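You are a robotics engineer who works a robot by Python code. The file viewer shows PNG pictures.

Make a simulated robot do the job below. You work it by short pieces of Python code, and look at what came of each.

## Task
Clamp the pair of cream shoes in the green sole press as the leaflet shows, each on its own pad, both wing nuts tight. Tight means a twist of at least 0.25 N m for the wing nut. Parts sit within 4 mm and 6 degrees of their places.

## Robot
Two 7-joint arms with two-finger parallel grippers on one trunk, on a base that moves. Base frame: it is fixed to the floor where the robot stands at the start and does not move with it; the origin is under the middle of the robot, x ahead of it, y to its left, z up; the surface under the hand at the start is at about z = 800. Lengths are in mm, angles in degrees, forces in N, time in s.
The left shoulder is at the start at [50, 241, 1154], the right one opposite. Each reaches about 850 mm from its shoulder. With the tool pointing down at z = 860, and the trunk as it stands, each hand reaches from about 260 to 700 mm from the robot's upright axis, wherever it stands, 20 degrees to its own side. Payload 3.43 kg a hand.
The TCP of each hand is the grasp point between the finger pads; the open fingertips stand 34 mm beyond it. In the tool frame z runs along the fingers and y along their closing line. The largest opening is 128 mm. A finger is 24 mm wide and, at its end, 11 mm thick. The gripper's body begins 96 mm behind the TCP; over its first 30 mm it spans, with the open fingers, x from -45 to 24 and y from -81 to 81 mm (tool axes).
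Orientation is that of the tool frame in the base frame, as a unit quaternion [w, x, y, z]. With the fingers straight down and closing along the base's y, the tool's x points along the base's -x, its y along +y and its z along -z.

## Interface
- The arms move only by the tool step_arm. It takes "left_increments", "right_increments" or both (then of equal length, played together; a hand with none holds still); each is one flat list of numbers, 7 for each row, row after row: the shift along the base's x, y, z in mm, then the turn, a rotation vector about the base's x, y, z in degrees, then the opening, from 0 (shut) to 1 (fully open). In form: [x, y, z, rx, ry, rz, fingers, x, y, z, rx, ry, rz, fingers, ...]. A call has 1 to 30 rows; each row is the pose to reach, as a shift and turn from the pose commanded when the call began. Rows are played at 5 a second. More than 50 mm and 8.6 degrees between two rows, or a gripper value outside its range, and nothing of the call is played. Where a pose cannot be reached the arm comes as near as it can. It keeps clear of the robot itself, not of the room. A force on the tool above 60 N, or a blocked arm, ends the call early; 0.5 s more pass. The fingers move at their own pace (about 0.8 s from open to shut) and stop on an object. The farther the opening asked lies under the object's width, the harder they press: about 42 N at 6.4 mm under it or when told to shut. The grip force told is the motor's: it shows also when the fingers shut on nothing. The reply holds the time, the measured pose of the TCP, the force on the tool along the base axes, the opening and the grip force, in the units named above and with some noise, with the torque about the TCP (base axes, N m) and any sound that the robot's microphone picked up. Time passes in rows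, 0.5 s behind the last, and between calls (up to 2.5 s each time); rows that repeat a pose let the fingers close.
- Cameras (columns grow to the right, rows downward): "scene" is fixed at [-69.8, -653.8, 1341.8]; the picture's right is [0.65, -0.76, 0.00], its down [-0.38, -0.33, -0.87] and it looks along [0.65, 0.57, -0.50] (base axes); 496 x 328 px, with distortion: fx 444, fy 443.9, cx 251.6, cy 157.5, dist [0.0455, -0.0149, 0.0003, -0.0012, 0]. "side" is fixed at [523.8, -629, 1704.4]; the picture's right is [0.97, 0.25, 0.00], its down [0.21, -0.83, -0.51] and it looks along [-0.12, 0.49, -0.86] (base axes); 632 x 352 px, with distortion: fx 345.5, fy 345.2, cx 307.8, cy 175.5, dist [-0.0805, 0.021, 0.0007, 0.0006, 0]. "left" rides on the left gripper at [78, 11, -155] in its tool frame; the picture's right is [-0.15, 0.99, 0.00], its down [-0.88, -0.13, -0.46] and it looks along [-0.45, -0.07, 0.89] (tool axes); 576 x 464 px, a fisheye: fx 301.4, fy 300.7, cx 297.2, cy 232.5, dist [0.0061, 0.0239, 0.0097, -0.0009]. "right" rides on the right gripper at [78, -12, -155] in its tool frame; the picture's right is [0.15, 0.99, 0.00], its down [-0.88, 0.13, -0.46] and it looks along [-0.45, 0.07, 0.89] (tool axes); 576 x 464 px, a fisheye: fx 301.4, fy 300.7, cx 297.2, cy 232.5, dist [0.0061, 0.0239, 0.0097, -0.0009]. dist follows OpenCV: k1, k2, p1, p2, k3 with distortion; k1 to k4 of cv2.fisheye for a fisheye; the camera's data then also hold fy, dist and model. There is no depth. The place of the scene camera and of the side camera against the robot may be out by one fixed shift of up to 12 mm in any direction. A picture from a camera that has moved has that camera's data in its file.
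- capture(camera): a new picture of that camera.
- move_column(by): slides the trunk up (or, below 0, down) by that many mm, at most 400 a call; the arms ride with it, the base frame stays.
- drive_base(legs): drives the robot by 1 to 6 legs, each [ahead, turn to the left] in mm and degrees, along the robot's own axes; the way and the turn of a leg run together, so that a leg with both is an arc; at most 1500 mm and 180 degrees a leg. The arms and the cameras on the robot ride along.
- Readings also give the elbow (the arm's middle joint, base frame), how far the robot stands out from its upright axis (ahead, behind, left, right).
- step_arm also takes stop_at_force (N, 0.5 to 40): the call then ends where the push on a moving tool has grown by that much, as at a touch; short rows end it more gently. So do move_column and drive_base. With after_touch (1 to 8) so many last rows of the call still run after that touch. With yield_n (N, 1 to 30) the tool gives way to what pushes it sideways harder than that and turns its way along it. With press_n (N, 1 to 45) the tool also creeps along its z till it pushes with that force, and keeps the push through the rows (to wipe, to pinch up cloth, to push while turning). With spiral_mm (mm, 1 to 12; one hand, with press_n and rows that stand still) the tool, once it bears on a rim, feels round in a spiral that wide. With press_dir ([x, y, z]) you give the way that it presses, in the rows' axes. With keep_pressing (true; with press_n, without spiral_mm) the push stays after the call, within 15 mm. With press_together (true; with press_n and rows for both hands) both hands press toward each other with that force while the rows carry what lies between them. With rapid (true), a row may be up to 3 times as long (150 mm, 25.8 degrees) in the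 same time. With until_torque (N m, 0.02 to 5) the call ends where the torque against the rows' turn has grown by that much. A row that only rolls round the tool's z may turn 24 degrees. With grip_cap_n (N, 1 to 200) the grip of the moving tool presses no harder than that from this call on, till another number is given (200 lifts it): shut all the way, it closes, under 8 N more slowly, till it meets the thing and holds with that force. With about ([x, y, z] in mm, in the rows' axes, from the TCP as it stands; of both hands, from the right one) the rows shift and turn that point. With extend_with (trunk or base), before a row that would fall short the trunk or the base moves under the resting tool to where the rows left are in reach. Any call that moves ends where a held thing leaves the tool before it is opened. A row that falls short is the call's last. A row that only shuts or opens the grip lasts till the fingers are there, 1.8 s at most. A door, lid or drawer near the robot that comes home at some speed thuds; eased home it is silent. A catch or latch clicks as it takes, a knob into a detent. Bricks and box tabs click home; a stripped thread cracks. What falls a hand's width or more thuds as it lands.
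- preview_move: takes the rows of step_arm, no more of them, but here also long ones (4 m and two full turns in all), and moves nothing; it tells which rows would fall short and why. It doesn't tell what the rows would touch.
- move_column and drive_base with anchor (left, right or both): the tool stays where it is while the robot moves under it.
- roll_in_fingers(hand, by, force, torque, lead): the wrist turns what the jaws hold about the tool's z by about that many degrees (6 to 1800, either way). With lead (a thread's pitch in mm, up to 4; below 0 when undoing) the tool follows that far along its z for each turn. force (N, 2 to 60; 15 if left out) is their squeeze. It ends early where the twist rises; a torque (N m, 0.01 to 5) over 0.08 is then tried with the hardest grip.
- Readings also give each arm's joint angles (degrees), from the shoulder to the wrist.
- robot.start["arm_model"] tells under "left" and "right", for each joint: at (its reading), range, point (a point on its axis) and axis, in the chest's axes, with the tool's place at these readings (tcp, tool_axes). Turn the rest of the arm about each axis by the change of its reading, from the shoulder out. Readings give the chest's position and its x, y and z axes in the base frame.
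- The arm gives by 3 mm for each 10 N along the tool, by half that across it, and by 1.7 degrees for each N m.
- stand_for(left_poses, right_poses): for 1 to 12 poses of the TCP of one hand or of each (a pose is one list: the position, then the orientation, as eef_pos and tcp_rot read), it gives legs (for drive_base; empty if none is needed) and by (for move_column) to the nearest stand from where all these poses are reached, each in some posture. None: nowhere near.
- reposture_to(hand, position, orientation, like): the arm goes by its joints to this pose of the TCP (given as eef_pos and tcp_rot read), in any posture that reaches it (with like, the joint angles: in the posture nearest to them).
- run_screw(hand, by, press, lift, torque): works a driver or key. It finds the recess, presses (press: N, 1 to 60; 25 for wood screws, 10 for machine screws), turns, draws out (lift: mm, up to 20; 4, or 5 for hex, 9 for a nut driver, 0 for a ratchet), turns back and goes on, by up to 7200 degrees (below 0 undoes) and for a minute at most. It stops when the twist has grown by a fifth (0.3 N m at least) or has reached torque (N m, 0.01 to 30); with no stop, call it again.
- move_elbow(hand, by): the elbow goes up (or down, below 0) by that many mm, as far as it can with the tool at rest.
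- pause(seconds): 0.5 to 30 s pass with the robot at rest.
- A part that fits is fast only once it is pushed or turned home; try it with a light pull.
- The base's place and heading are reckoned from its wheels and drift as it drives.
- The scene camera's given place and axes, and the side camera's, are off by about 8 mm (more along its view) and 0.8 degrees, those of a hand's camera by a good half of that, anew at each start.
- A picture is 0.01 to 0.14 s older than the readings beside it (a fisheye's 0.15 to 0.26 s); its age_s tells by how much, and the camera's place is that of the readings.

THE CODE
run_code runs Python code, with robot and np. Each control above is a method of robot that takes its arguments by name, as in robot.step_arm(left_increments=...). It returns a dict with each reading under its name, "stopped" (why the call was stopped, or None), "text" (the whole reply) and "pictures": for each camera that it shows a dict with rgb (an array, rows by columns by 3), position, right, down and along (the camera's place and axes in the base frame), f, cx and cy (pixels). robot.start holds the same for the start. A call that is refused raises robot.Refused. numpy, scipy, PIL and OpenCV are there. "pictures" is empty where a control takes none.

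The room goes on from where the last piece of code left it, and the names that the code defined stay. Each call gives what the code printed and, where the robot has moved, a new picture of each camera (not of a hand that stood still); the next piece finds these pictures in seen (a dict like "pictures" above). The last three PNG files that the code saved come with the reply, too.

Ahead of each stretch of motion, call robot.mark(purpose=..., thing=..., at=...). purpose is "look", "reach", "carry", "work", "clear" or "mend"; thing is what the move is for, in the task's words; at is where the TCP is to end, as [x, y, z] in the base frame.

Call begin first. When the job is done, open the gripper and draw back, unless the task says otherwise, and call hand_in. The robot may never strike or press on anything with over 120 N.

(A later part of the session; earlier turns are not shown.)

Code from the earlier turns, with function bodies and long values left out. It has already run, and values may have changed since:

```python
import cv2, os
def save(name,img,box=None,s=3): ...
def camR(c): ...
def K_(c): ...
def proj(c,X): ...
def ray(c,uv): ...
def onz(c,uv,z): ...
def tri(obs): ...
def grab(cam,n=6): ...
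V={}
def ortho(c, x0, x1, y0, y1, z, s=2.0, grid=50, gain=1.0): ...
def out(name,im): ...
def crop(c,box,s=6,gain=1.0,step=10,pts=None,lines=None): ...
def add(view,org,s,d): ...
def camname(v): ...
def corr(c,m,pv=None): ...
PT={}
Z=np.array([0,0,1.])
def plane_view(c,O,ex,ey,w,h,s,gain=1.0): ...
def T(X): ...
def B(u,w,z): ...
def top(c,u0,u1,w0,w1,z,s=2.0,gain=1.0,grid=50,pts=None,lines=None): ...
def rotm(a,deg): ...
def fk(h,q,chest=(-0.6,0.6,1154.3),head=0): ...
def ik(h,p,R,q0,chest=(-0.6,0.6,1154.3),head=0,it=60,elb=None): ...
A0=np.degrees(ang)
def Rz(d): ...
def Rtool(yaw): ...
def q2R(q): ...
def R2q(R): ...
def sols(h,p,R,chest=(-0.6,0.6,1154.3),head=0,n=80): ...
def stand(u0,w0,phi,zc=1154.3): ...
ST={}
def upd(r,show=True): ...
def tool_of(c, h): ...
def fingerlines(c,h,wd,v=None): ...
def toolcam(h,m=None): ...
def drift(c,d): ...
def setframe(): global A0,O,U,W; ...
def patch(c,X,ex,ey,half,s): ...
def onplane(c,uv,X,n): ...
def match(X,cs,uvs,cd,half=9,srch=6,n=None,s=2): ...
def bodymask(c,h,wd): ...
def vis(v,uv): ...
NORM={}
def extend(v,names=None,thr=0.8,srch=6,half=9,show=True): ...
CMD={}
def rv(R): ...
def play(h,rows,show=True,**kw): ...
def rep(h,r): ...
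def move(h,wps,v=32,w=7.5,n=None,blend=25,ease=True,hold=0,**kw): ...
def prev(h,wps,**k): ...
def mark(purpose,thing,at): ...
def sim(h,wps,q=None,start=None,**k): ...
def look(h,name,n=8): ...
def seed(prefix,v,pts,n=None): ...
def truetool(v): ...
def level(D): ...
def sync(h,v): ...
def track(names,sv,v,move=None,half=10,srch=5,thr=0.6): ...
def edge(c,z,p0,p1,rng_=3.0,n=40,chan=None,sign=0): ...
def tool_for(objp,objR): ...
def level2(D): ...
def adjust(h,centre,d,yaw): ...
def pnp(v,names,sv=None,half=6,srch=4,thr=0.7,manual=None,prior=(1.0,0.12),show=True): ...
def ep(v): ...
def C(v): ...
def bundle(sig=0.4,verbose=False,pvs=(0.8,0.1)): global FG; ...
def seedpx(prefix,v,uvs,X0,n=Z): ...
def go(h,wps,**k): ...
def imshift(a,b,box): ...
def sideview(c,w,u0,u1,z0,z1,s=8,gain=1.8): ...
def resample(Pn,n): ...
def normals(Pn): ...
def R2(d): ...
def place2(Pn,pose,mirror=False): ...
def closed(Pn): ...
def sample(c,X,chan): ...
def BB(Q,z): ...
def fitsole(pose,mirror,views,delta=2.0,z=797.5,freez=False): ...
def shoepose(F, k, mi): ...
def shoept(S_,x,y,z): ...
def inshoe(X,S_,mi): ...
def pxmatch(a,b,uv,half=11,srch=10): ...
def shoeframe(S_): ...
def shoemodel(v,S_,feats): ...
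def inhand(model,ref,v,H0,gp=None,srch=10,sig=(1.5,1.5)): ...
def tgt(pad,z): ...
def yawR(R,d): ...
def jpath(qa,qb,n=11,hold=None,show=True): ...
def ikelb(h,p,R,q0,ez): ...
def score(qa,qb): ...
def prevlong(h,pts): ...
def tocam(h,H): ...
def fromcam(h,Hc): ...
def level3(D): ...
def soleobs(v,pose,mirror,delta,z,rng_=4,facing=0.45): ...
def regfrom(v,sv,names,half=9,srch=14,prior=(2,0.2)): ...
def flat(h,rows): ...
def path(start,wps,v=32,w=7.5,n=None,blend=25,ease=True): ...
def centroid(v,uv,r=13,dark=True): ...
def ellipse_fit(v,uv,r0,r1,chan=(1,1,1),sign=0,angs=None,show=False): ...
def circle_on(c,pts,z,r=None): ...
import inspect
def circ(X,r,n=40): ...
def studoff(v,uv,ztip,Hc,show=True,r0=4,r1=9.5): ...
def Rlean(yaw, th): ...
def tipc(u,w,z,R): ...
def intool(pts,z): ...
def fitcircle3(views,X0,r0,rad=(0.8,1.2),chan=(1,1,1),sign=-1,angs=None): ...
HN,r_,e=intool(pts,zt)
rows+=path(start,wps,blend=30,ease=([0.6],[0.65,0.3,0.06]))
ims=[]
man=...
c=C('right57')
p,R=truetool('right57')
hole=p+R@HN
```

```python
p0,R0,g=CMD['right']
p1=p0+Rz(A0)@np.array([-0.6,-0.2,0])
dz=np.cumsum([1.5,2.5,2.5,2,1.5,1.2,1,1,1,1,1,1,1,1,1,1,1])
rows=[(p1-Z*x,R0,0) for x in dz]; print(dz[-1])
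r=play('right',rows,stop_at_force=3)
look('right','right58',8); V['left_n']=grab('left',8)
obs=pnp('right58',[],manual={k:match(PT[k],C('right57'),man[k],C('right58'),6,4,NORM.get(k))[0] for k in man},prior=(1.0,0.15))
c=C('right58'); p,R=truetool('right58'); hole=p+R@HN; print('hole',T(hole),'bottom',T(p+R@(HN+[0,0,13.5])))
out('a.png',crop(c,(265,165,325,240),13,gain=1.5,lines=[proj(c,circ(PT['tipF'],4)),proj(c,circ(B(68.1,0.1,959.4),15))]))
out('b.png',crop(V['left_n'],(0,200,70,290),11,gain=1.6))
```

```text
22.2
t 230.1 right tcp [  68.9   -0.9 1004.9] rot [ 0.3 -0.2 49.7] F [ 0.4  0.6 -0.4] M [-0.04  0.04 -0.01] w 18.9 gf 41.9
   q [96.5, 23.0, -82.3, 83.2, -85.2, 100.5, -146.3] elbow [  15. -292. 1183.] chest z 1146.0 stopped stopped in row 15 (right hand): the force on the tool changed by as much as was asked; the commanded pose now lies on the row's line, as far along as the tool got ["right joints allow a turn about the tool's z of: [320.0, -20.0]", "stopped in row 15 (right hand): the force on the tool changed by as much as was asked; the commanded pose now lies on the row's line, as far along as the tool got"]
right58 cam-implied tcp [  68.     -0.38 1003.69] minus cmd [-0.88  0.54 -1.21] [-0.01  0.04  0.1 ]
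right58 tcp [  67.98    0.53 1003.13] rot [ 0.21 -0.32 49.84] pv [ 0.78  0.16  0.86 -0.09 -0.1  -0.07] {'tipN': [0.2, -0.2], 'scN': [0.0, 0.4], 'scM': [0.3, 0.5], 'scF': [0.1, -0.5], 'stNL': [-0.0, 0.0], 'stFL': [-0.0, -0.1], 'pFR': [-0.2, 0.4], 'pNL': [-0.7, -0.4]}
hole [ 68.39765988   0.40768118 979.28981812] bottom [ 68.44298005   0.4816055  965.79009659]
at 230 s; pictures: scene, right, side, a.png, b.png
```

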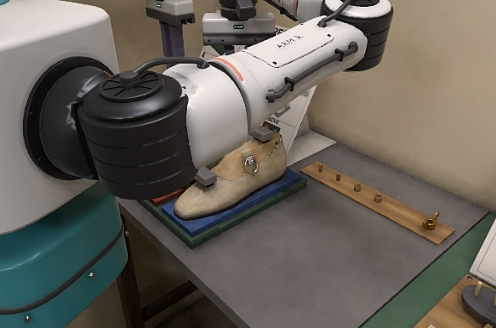

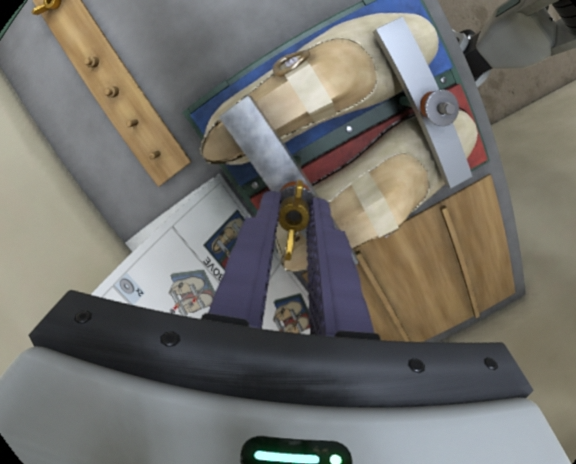

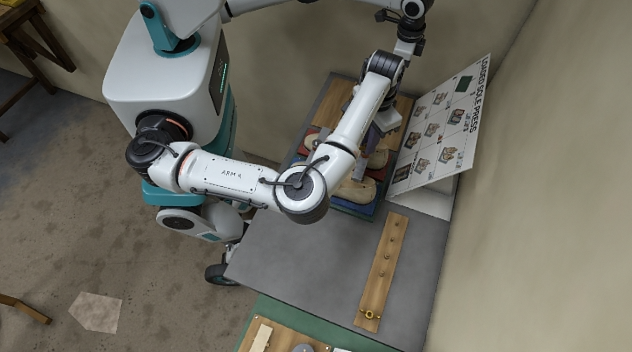

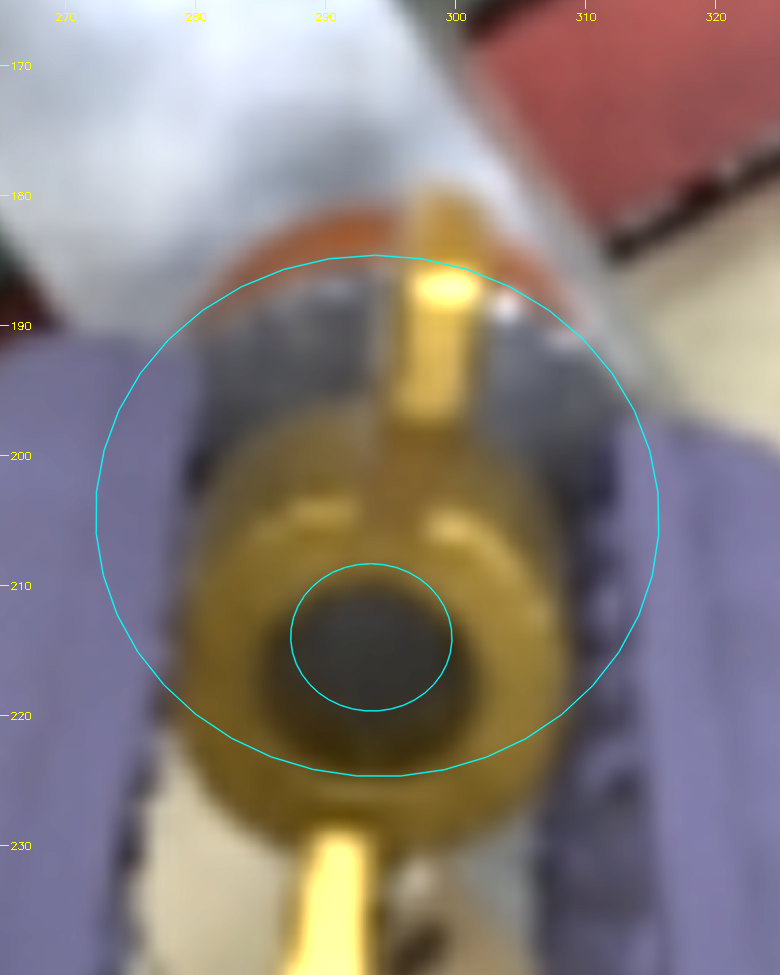

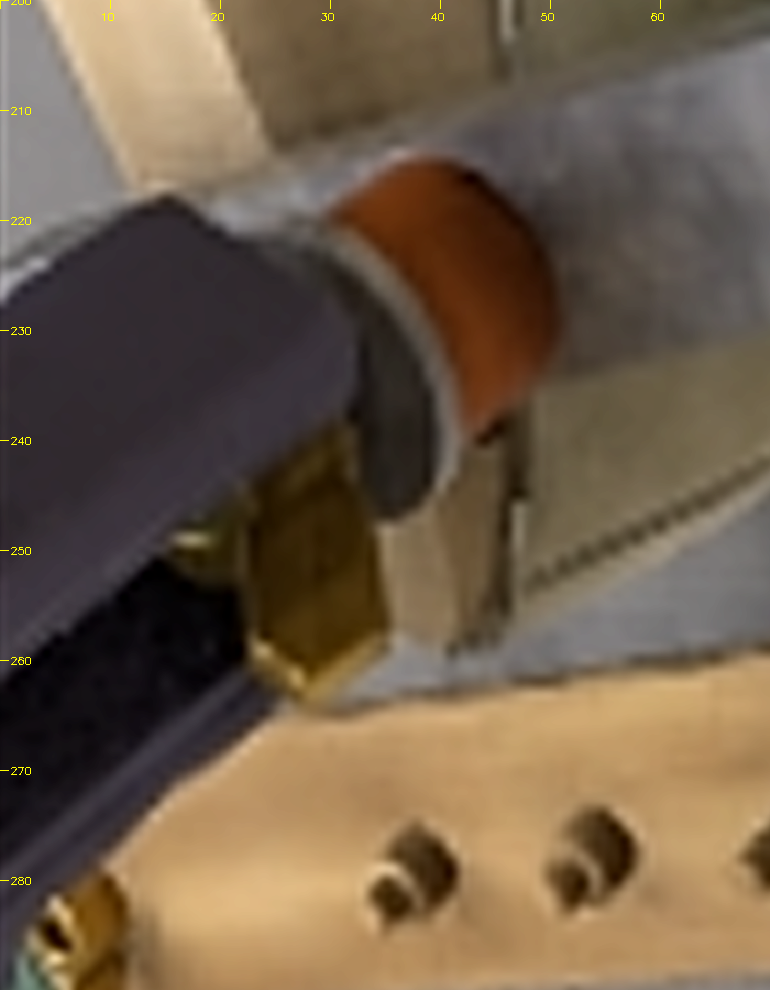

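```python
def rollrows(p,R,deg,g,step=23.5,dz=0.0,ease=True):
    """rows that roll clockwise (seen from above) by deg about the tool's z"""
    e0,e1=([0.6],[0.6,0.2]) if ease else ([],[])
    k=max(0,int(np.ceil(abs(deg)/step-sum(e0)-sum(e1)))); wts=np.array(e0+[1]*k+e1); f=np.cumsum(wts)/wts.sum()
    return [(p-Z*dz*x,rotm(R[:,2],deg*x)@R,g) for x in f]
mark('work','wing nut',B(68.2,0.3,997))
p0,R0,_=CMD['right']
rows=rollrows(p0,R0,300,0); print(len(rows))
t=robot.preview_move(right_increments=flat('right',rows))['text']; print(t)
if 'every row is in reach' in t:
    r=play('right',rows,press_n=4,until_torque=0.25)
    print(r['text'][-900:])
    look('right','right59',8); V['left_n']=grab('left',8)
    out('a.png',crop(V['right59'],(255,165,335,265),10,gain=1.3))
    out('b.png',crop(V['left_n'],(0,200,70,290),11,gain=1.6))
```

```text
15
every row is in reach
t 233.8 right tcp [  68.5   -1.9 1002. ] rot [ -0.5  -0.8 109.9] F [3.6 0.5 3.2] M [-0.13 -0.05  0.02] w 18.9 gf 42.2
   q [101.4, 23.4, -89.7, 83.8, -80.8, 95.5, 153.5] elbow [  11. -299. 1202.] chest z 1146.0 stopped None ["right joints allow a turn about the tool's z of: [20.0, -320.0]"]
 [583.3, 169.8, 1000.2]
left_tcp_rot: [0.003, 0.066, 0.998, 0.002]
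left_force: [-0.4, 0.5, 0.5]
left_moment: [0.01, 0.0, 0.01]
left_gripper_width: 19.5
left_gripper_force: 0.0
left_joint angles: [99.6, 12.5, -91.3, 46.8, 96.1, -96.7, 12.5]
left_elbow: [297.4, 250.1, 1195.6]
right_eef_pos: [537.0, -83.2, 1002.0]
right_tcp_rot: [-0.006, 0.777, -0.629, 0.004]
right_force: [3.6, 0.0, 3.2]
right_moment: [-0.14, -0.03, 0.02]
right_gripper_width: 18.9
right_gripper_force: 42.2
right_joint angles: [101.4, 23.4, -89.7, 83.8, -80.8, 95.5, 153.5]
right_elbow: [439.1, -369.2, 1202.0]
right joints allow a turn about the tool's z of: [20.0, -320.0]
trunk travel left (down, up): [-318.0, 83.0]
robot x, y, heading: [26.7, -116.7, 14.5]
stands out: [658.0, 280.0, 351.0, 406.0]
chest position: [27.5, -116.1, 1146.0]
chest axes: [[0.9682, 0.2503, -0.0001], [-0.2503, 0.9682, -0.0001], [0.0001, 0.0001, 1.0]]
right59 cam-implied tcp [  67.94   -2.01 1000.92] minus cmd [-0.56 -0.13 -1.08] [-0.16 -0.06 -0.14]
at 234 s; pictures: scene, right, side, a.png, b.png
```

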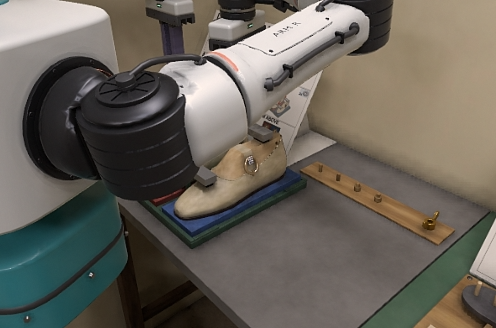

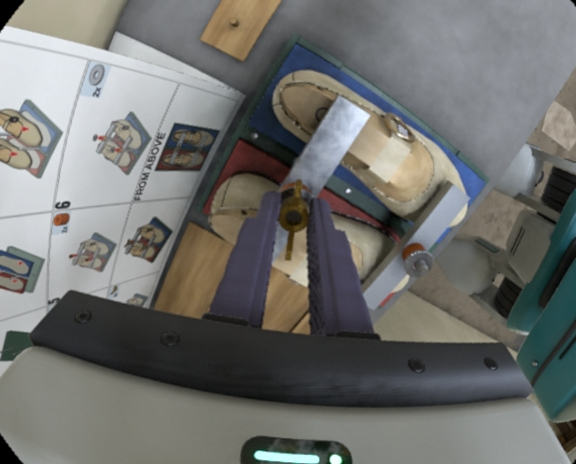

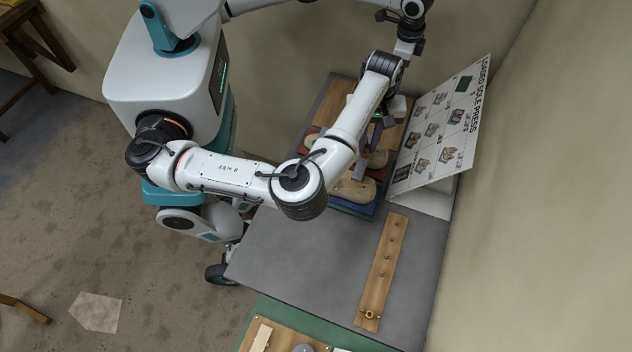

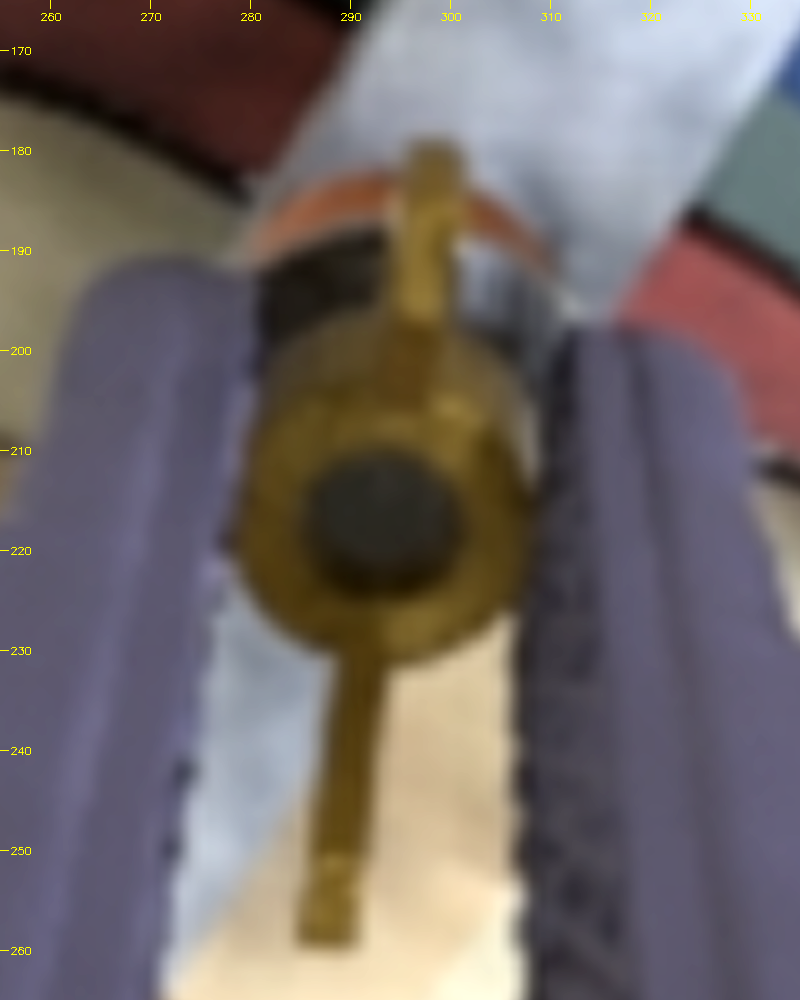

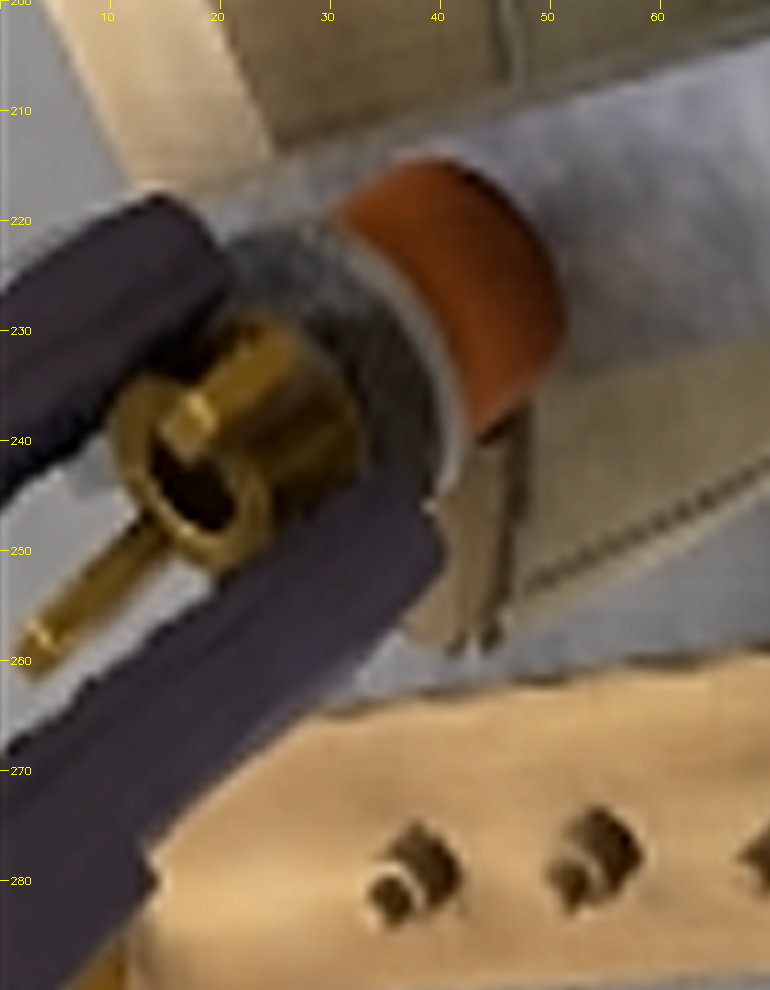

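```python
gO=60/128
def stroke(shift=(0,0,0),back=180,fwd=180,step=23.5,dz=0.0,tq=0.15):
    p0,R0,_=CMD['right']; p1=p0+Rz(A0)@np.array(shift,float)
    rows=[(p0,R0,gO)]
    b=rollrows(p0,R0,-back,gO); n=len(b)
    rows+=[(p0+(p1-p0)*(i+1)/n,R,g_) for i,(p,R,g_) in enumerate(b)]
    rows.append((p1,b[-1][1],0))
    rows+=rollrows(p1,b[-1][1],fwd,0,step=step,dz=dz)
    return rows
rows=stroke(shift=(0.4,0,0.8),dz=1.0); print(len(rows))
t=robot.preview_move(right_increments=flat('right',rows))['text']; print(t)
try:
    r=play('right',rows,until_torque=0.15)
    look('right','right60',8); V['left_n2']=grab('left',8)
    out('a.png',crop(V['right60'],(255,165,335,265),10,gain=1.3))
    out('b.png',np.hstack([crop(V[k],(0,210,50,280),11,gain=1.6) for k in ('left_n','left_n2')]))
except robot.Refused as e: print('refused',e)
```

```text
22
every row is in reach
t 240.4 right tcp [ 68.1  -0.2 999.7] rot [ -0.2  -0.4 109.7] F [ 0.4  2.9 -0.8] M [-0.04  0.05  0.04] w 18.9 gf 41.9
   q [100.9, 23.2, -89.7, 83.4, -80.9, 95.5, 153.3] elbow [  12. -293. 1203.] chest z 1147.6 stopped None ["right joints allow a turn about the tool's z of: [20.0, -320.0]"]
right60 cam-implied tcp [ 68.14   0.62 998.45] minus cmd [-0.77  2.49 -3.35] [-0.25  0.33 -0.08]
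at 240 s; pictures: scene, side, a.png, b.png
```

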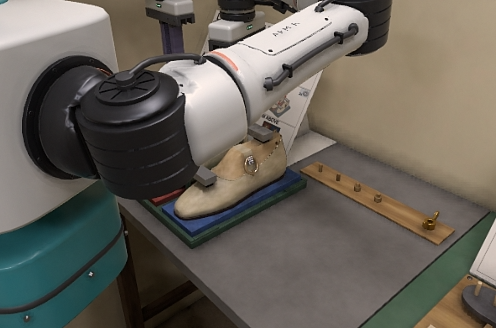

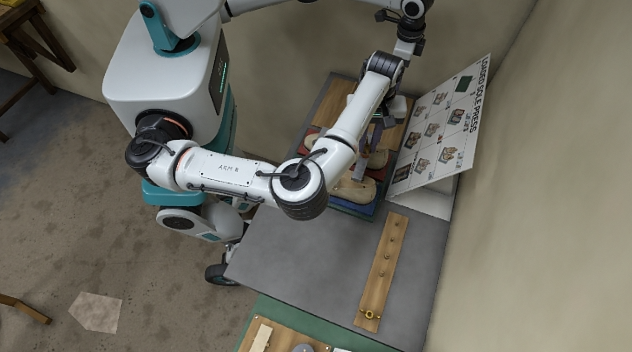

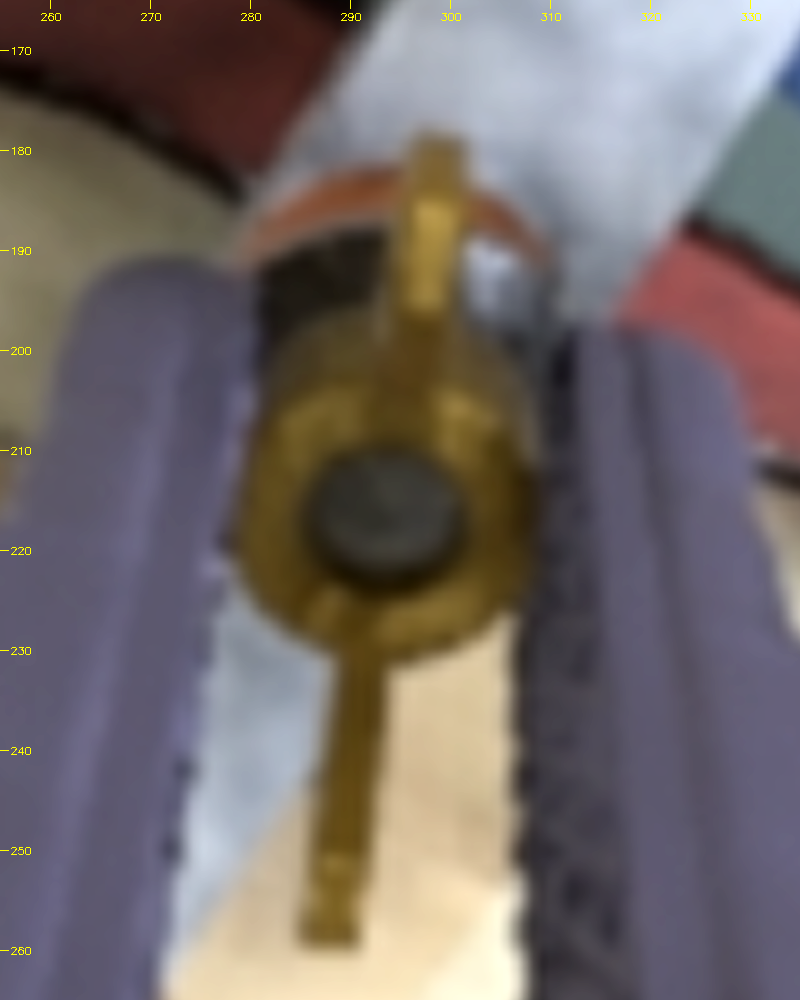

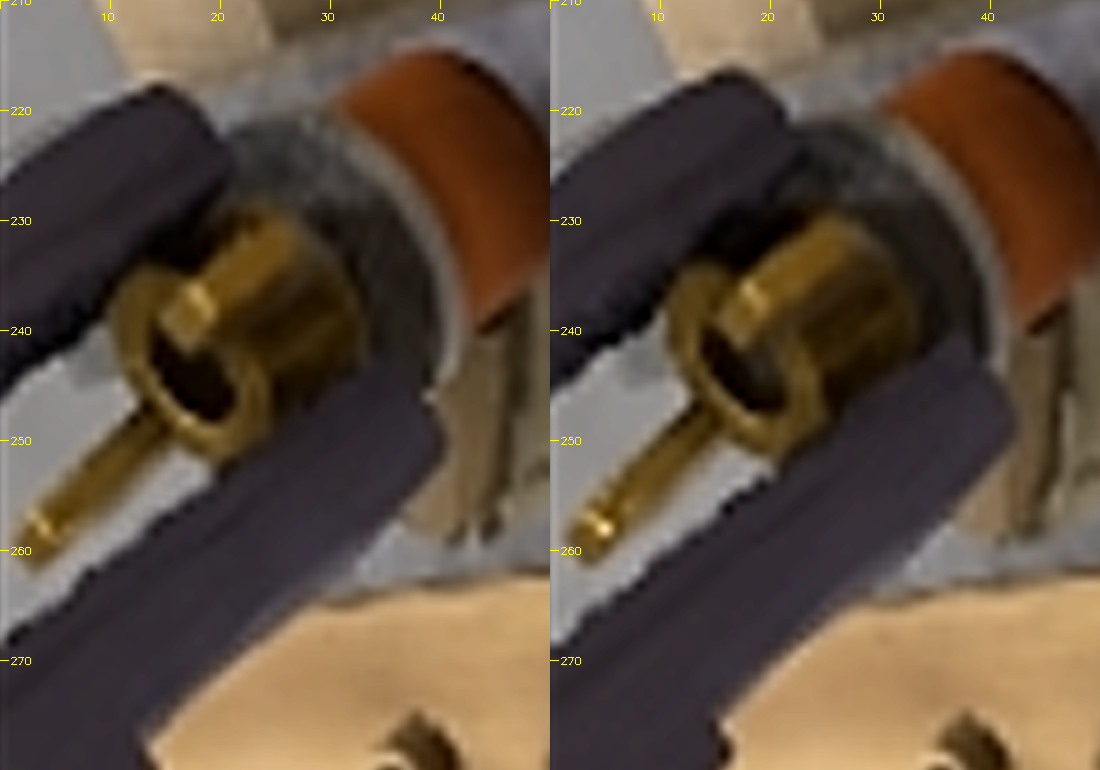

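```python
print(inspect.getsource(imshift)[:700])
def shiftbox(a,b,box,s=8):
    A=crop(V[a],box,s).astype(np.float32).mean(2); Bm=crop(V[b],box,s).astype(np.float32).mean(2)
    w=np.eye(2,3,dtype=np.float32)
    cc,w=cv2.findTransformECC(A,Bm,w,cv2.MOTION_TRANSLATION,(3,200,1e-6),None,5); return w[:,2]/s,cc
print('bg',shiftbox('left_n','left_n2',(36,208,56,236)),shiftbox('left_n','left_n2',(30,268,80,288)))
print('nut',shiftbox('left_n','left_n2',(10,236,28,250)),shiftbox('left_n','left_n2',(0,248,14,263)))
print('finger',shiftbox('left_n','left_n2',(26,248,42,262)))
cl=C('left16'); print('px per mm',proj(cl,B(68.1,0.1,969))-proj(cl,B(68.1,0.1,970)))
sh=np.array([20.6,241.2])-proj(cl,PT['tipF'])[0]+np.array([-0.5,0])
L=[proj(cl,circ(B(68.1,0.1,z),r))+sh for z,r in [(959.4,15),(963,9.8),(976.5,9.8),(976.5,5.2)]]
out('a.png',crop(V['left_n2'],(0,210,55,265),18,gain=2.2,lines=L))
```

```text
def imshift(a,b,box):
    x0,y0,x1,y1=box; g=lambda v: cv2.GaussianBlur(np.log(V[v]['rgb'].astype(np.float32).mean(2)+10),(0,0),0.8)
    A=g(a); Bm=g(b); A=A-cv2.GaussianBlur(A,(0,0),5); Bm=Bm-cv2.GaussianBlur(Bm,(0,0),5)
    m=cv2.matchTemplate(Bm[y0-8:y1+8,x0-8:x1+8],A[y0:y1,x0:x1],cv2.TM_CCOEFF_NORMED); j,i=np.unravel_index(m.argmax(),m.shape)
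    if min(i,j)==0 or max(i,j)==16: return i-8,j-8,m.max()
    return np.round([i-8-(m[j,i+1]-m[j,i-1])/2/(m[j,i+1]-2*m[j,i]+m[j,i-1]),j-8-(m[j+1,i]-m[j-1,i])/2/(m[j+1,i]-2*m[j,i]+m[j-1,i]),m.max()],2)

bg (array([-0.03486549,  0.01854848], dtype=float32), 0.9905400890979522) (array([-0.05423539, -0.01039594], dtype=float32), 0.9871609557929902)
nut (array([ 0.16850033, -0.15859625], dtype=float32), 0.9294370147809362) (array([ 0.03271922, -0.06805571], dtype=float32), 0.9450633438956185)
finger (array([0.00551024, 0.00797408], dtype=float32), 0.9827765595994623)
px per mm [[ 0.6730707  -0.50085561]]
at 240 s; pictures: a.png
```

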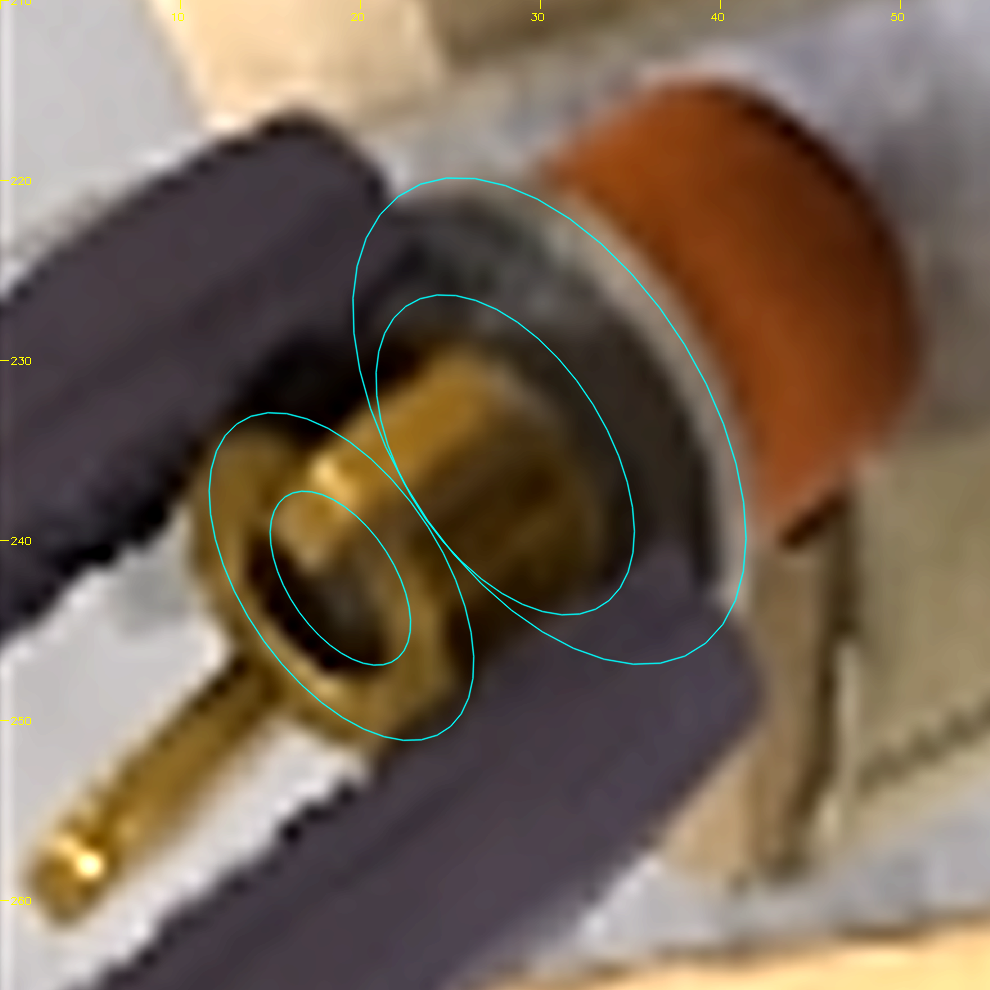

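```python
def shiftbox(a,b,box,s=8,m=4):
    x0,y0,x1,y1=box
    f=lambda v,bx: np.log(crop(V[v],bx,s,step=0).astype(np.float32)+12)
    A=f(a,box); Bm=f(b,(x0-m,y0-m,x1+m,y1+m))
    r=cv2.matchTemplate(Bm,A,cv2.TM_CCOEFF_NORMED); j,i=np.unravel_index(r.argmax(),r.shape); return np.array([i/s-m,j/s-m]),round(float(r.max()),3)
for nm,bx in [('bg',(36,208,56,236)),('bg',(30,268,80,288)),('hub',(10,238,26,250)),('wing',(4,248,13,263)),('finger',(28,246,44,262)),('finger2',(8,214,22,226))]:
    print(nm,shiftbox('left_n','left_n2',bx))
```

```text
bg (array([-0.25,  0.  ]), 0.994)
bg (array([-0.125,  0.   ]), 0.99)
hub (array([ 0.25 , -0.375]), 0.927)
wing (array([ 0.375, -0.5  ]), 0.943)
finger (array([0.   , 0.125]), 0.947)
finger2 (array([ 2.   , -1.375]), 0.978)
at 240 s; pictures: none, as the robot has not moved
```

```python
def Ft(): return Rz(-A0)@np.array(ST['right_force'])
up=2.5
for i in range(3):
    F=Ft(); sh_=(np.clip(0.1*F[0],-0.5,0.5),np.clip(0.1*F[1],-0.5,0.5),up); up=0
    r=play('right',stroke(shift=sh_,dz=0.75),until_torque=0.13)
    if r['stopped']: break
look('right','right61',8); V['left_n3']=grab('left',8)
out('a.png',crop(V['right61'],(255,165,335,265),10,gain=1.3))
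out('b.png',np.hstack([crop(V[k],(0,210,50,280),11,gain=1.8) for k in ('left_n2','left_n3')]))
for nm,bx in [('bg',(36,208,56,236)),('hub',(10,238,26,250)),('wing',(4,248,13,263)),('finger2',(8,214,22,226))]:
    print(nm,shiftbox('left_n2','left_n3',bx))
```

```text
t 246.8 right tcp [  68.7    0.1 1002. ] rot [ -0.2  -0.6 110. ] F [ 0.1  3.5 -0.6] M [-0.04 -0.02  0.07] w 18.9 gf 41.7
   q [100.5, 23.2, -88.5, 83.4, -81.4, 96.4, 153.1] elbow [  11. -294. 1199.] chest z 1146.0 stopped None ["right joints allow a turn about the tool's z of: [20.0, -320.0]"]
t 253.3 right tcp [  68.3   -0.7 1001. ] rot [ -0.4  -0.6 109.6] F [2.1 1.2 0.3] M [-0.09 -0.07  0.03] w 18.9 gf 41.8
   q [99.8, 23.4, -88.1, 83.8, -82.1, 96.4, 153.6] elbow [  11. -296. 1200.] chest z 1147.4 stopped None ["right joints allow a turn about the tool's z of: [20.0, -320.0]"]
t 259.9 right tcp [ 67.9   0.1 999.6] rot [ -0.2  -0.6 109.6] F [0.4 0.6 0.8] M [ 0.   -0.03  0.07] w 18.9 gf 41.7
   q [100.0, 23.3, -88.3, 83.6, -81.9, 96.3, 153.5] elbow [  13. -297. 1198.] chest z 1147.3 stopped None ["right joints allow a turn about the tool's z of: [20.0, -320.0]"]
right61 cam-implied tcp [ 68.68  -0.64 999.87] minus cmd [-0.49  0.47 -2.18] [-0.11  0.25 -0.16]
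bg (array([ 0.125, -0.125]), 0.994)
hub (array([ 1.5  , -0.875]), 0.714)
wing (array([ 1.75, -1.  ]), 0.926)
finger2 (array([-0.25,  0.25]), 0.986)
at 260 s; pictures: scene, side, a.png, b.png
```

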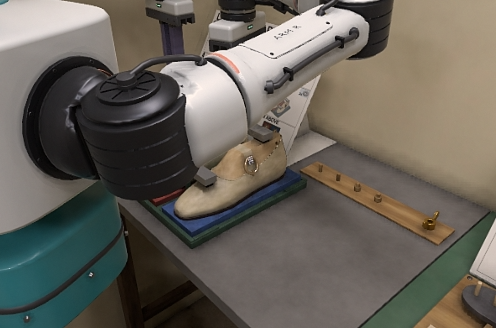

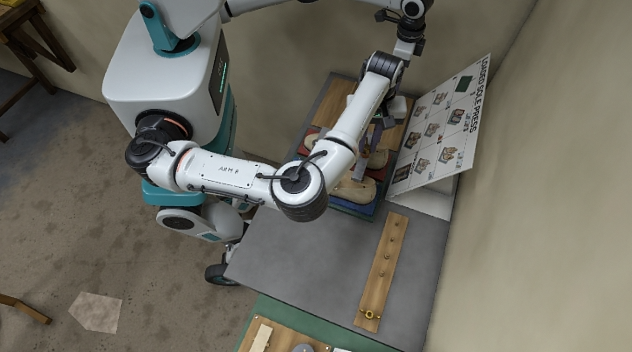

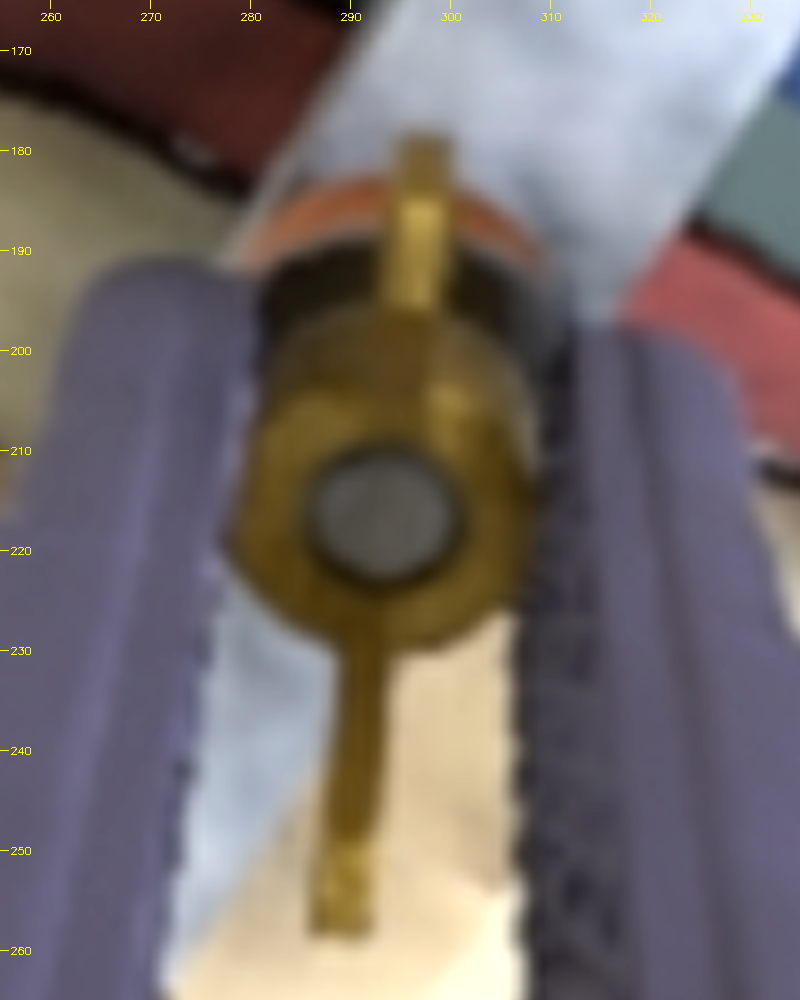

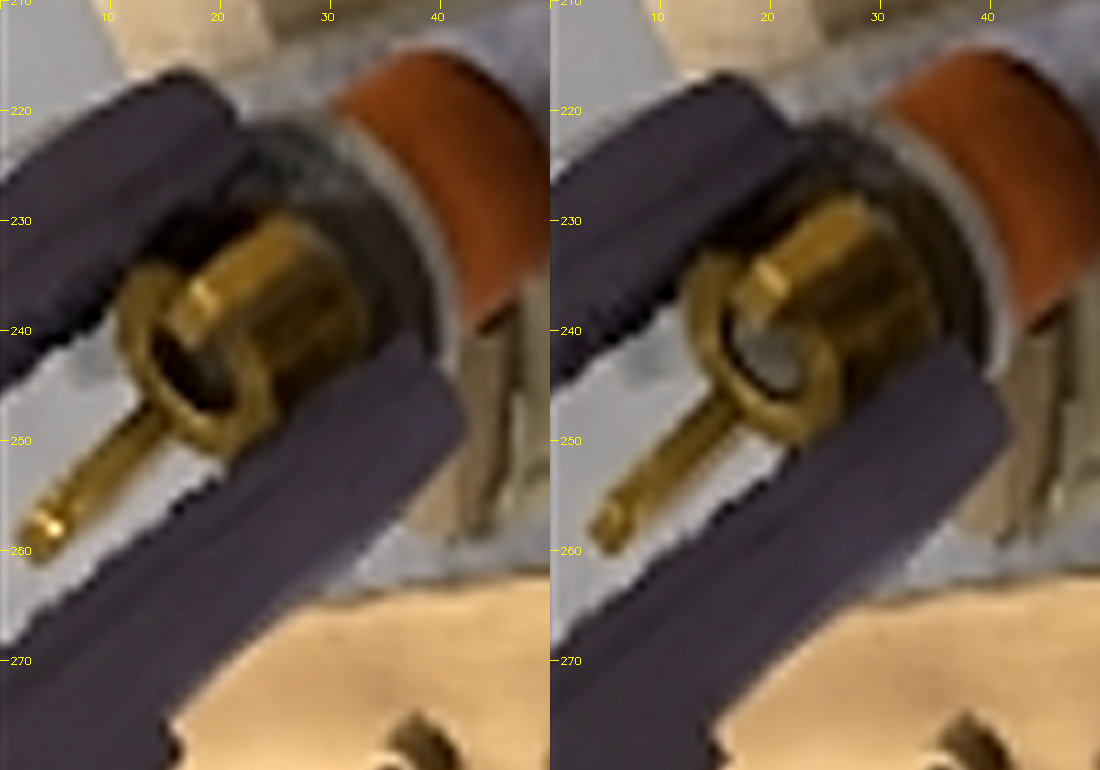

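```python
for i in range(4):
    F=Ft(); sh_=(np.clip(0.1*F[0],-0.5,0.5),np.clip(0.1*F[1],-0.5,0.5),0)
    r=play('right',stroke(shift=sh_,dz=0.75,step=18),until_torque=0.14)
    if r['stopped']: break
look('right','right62',8); V['left_n4']=grab('left',8)
out('a.png',crop(V['right62'],(255,165,335,265),10,gain=1.3))
out('b.png',np.hstack([crop(V[k],(0,210,50,280),11,gain=1.8) for k in ('left_n3','left_n4')]))
```

```text
t 266.7 right tcp [ 69.3  -1.2 998.3] rot [ -0.2  -0.4 109.7] F [ 0.6 -0.   0. ] M [-0.09 -0.06  0.04] w 18.9 gf 41.7
   q [99.8, 23.3, -88.2, 83.5, -82.0, 96.4, 153.4] elbow [  13. -293. 1197.] chest z 1147.2 stopped None ["right joints allow a turn about the tool's z of: [20.0, -320.0]"]
t 273.5 right tcp [ 69.1  -0.7 997.9] rot [ -0.2  -0.4 109.9] F [ 0.4 -0.4 -0.2] M [-0.05 -0.02  0.06] w 18.9 gf 41.5
   q [99.9, 23.2, -88.4, 83.5, -81.9, 96.3, 153.3] elbow [  11. -295. 1199.] chest z 1147.2 stopped None ["right joints allow a turn about the tool's z of: [20.0, -320.0]"]
t 279.5 right tcp [ 67.9  -1.6 997.6] rot [ -0.7  -0.  175.5] F [ 0.6  0.6 -0.5] M [ 0.    0.   -0.16] w 17.6 gf 42.2
   q [98.7, 23.0, -86.7, 83.4, -83.3, 97.6, 87.8] elbow [  12. -290. 1189.] chest z 1146.5 stopped stopped in row 20 (right hand): the torque grew by the amount asked; the commanded pose is now the measured one ["right joints allow a turn about the tool's z of: [80.0, -260.0]", 'stopped in row 20 (right hand): the torque grew by the amount asked; the commanded pose is now the measured one']
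right62 cam-implied tcp [ 67.32  -1.62 998.96] minus cmd [-0.54 -0.06  1.36] [-0.09 -0.09  0.15]
at 279 s; pictures: scene, right, side, a.png, b.png
```

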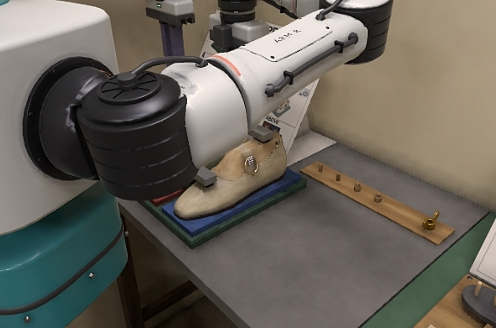

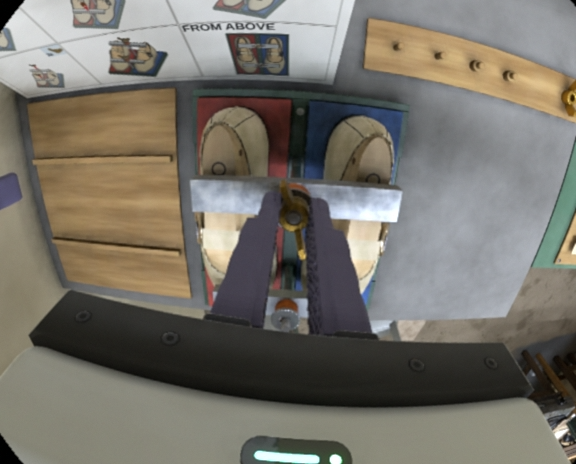

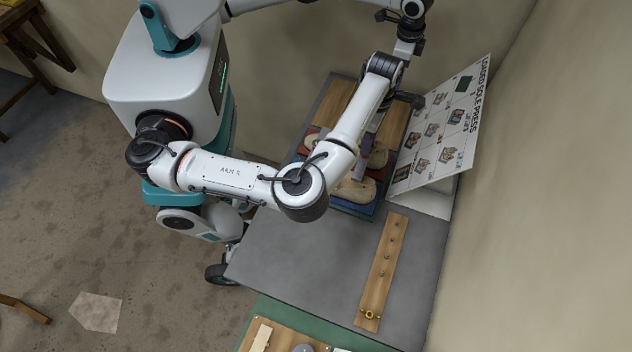

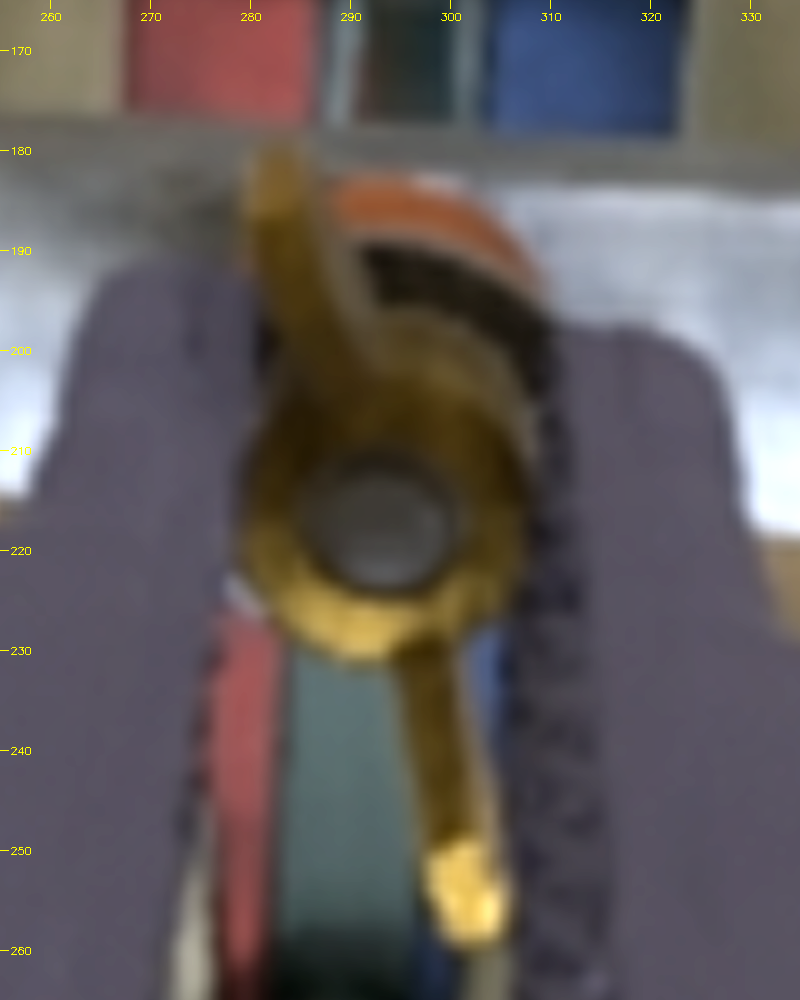

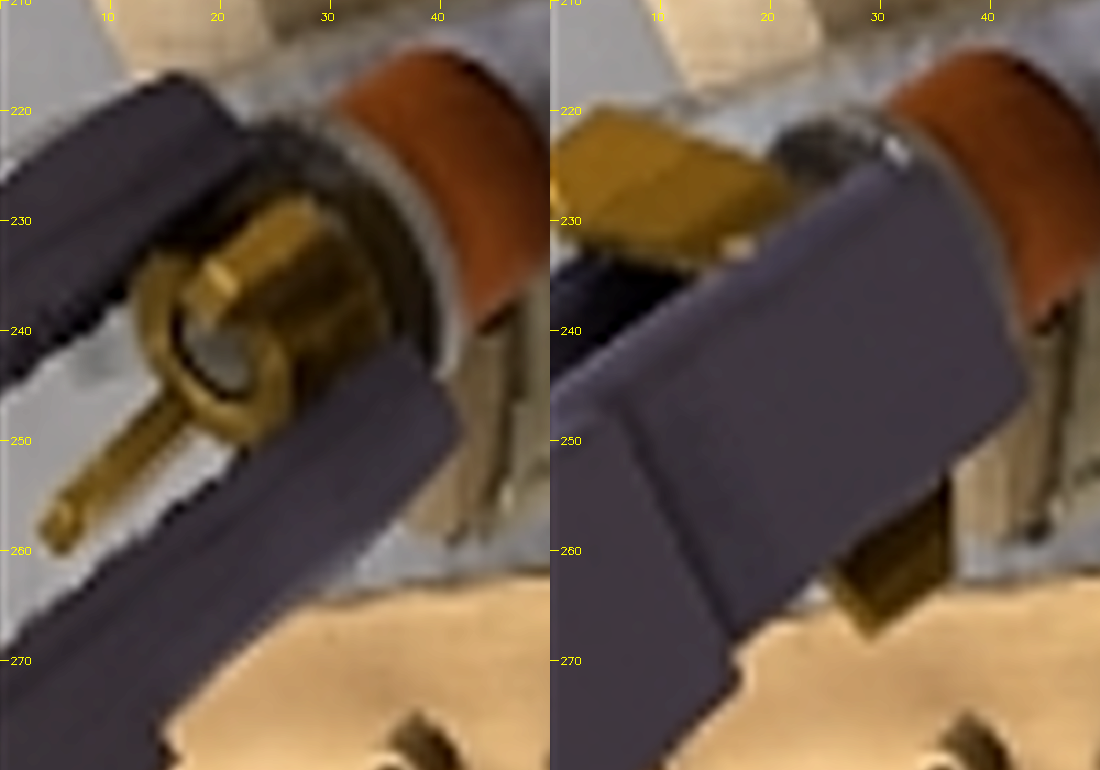

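```python
p0,R0,_=CMD['right']
rows=[(p0,rotm(R0[:,2],0.6*(i+1))@R0,0) for i in range(30)]
r=play('right',rows,until_torque=0.5)
print(r['text'][-1000:])
look('right','right63',8)
out('a.png',np.hstack([crop(V[k],(265,170,325,265),10,gain=1.3) for k in ('right62','right63')]))
```

```text
t 286.4 right tcp [ 67.9  -1.6 997.5] rot [ -0.8   0.1 158.6] F [ 0.5 -1.1  1.7] M [-0.02  0.05  0.39] w 17.4 gf 41.9
   q [99.0, 22.9, -87.2, 83.1, -82.9, 97.4, 104.6] elbow [  12. -292. 1194.] chest z 1146.6 stopped None ["right joints allow a turn about the tool's z of: [70.0, -270.0]"]
clock: 286.4
left_eef_pos: [583.2, 169.7, 1000.4]
left_tcp_rot: [0.003, 0.066, 0.998, 0.002]
left_force: [-0.1, 0.2, 0.0]
left_moment: [0.01, 0.04, -0.02]
left_gripper_width: 19.5
left_gripper_force: 0.0
left_joint angles: [99.6, 12.5, -91.3, 46.7, 96.1, -96.7, 12.5]
left_elbow: [297.7, 250.4, 1195.5]
right_eef_pos: [536.4, -82.8, 997.5]
right_tcp_rot: [0.001, 0.967, -0.253, 0.005]
right_force: [0.3, -1.2, 1.7]
right_moment: [-0.01, 0.05, 0.39]
right_gripper_width: 17.4
right_gripper_force: 41.9
right_joint angles: [99.0, 22.9, -87.2, 83.1, -82.9, 97.4, 104.6]
right_elbow: [440.9, -362.5, 1194.4]
right joints allow a turn about the tool's z of: [70.0, -270.0]
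trunk travel left (down, up): [-318.0, 84.0]
robot x, y, heading: [26.7, -116.7, 14.5]
stands out: [658.0, 280.0, 351.0, 406.0]
chest position: [26.7, -114.7, 1146.6]
chest axes: [[0.9682, 0.2503, 0.0001], [-0.2503, 0.9682, 0.0], [-0.0001, -0.0001, 1.0]]
right63 cam-implied tcp [ 69.28  -0.68 997.5 ] minus cmd [ 1.42  0.89 -0.1 ] [-0.19  0.04  1.16]
at 286 s; pictures: scene, right, side, a.png
```

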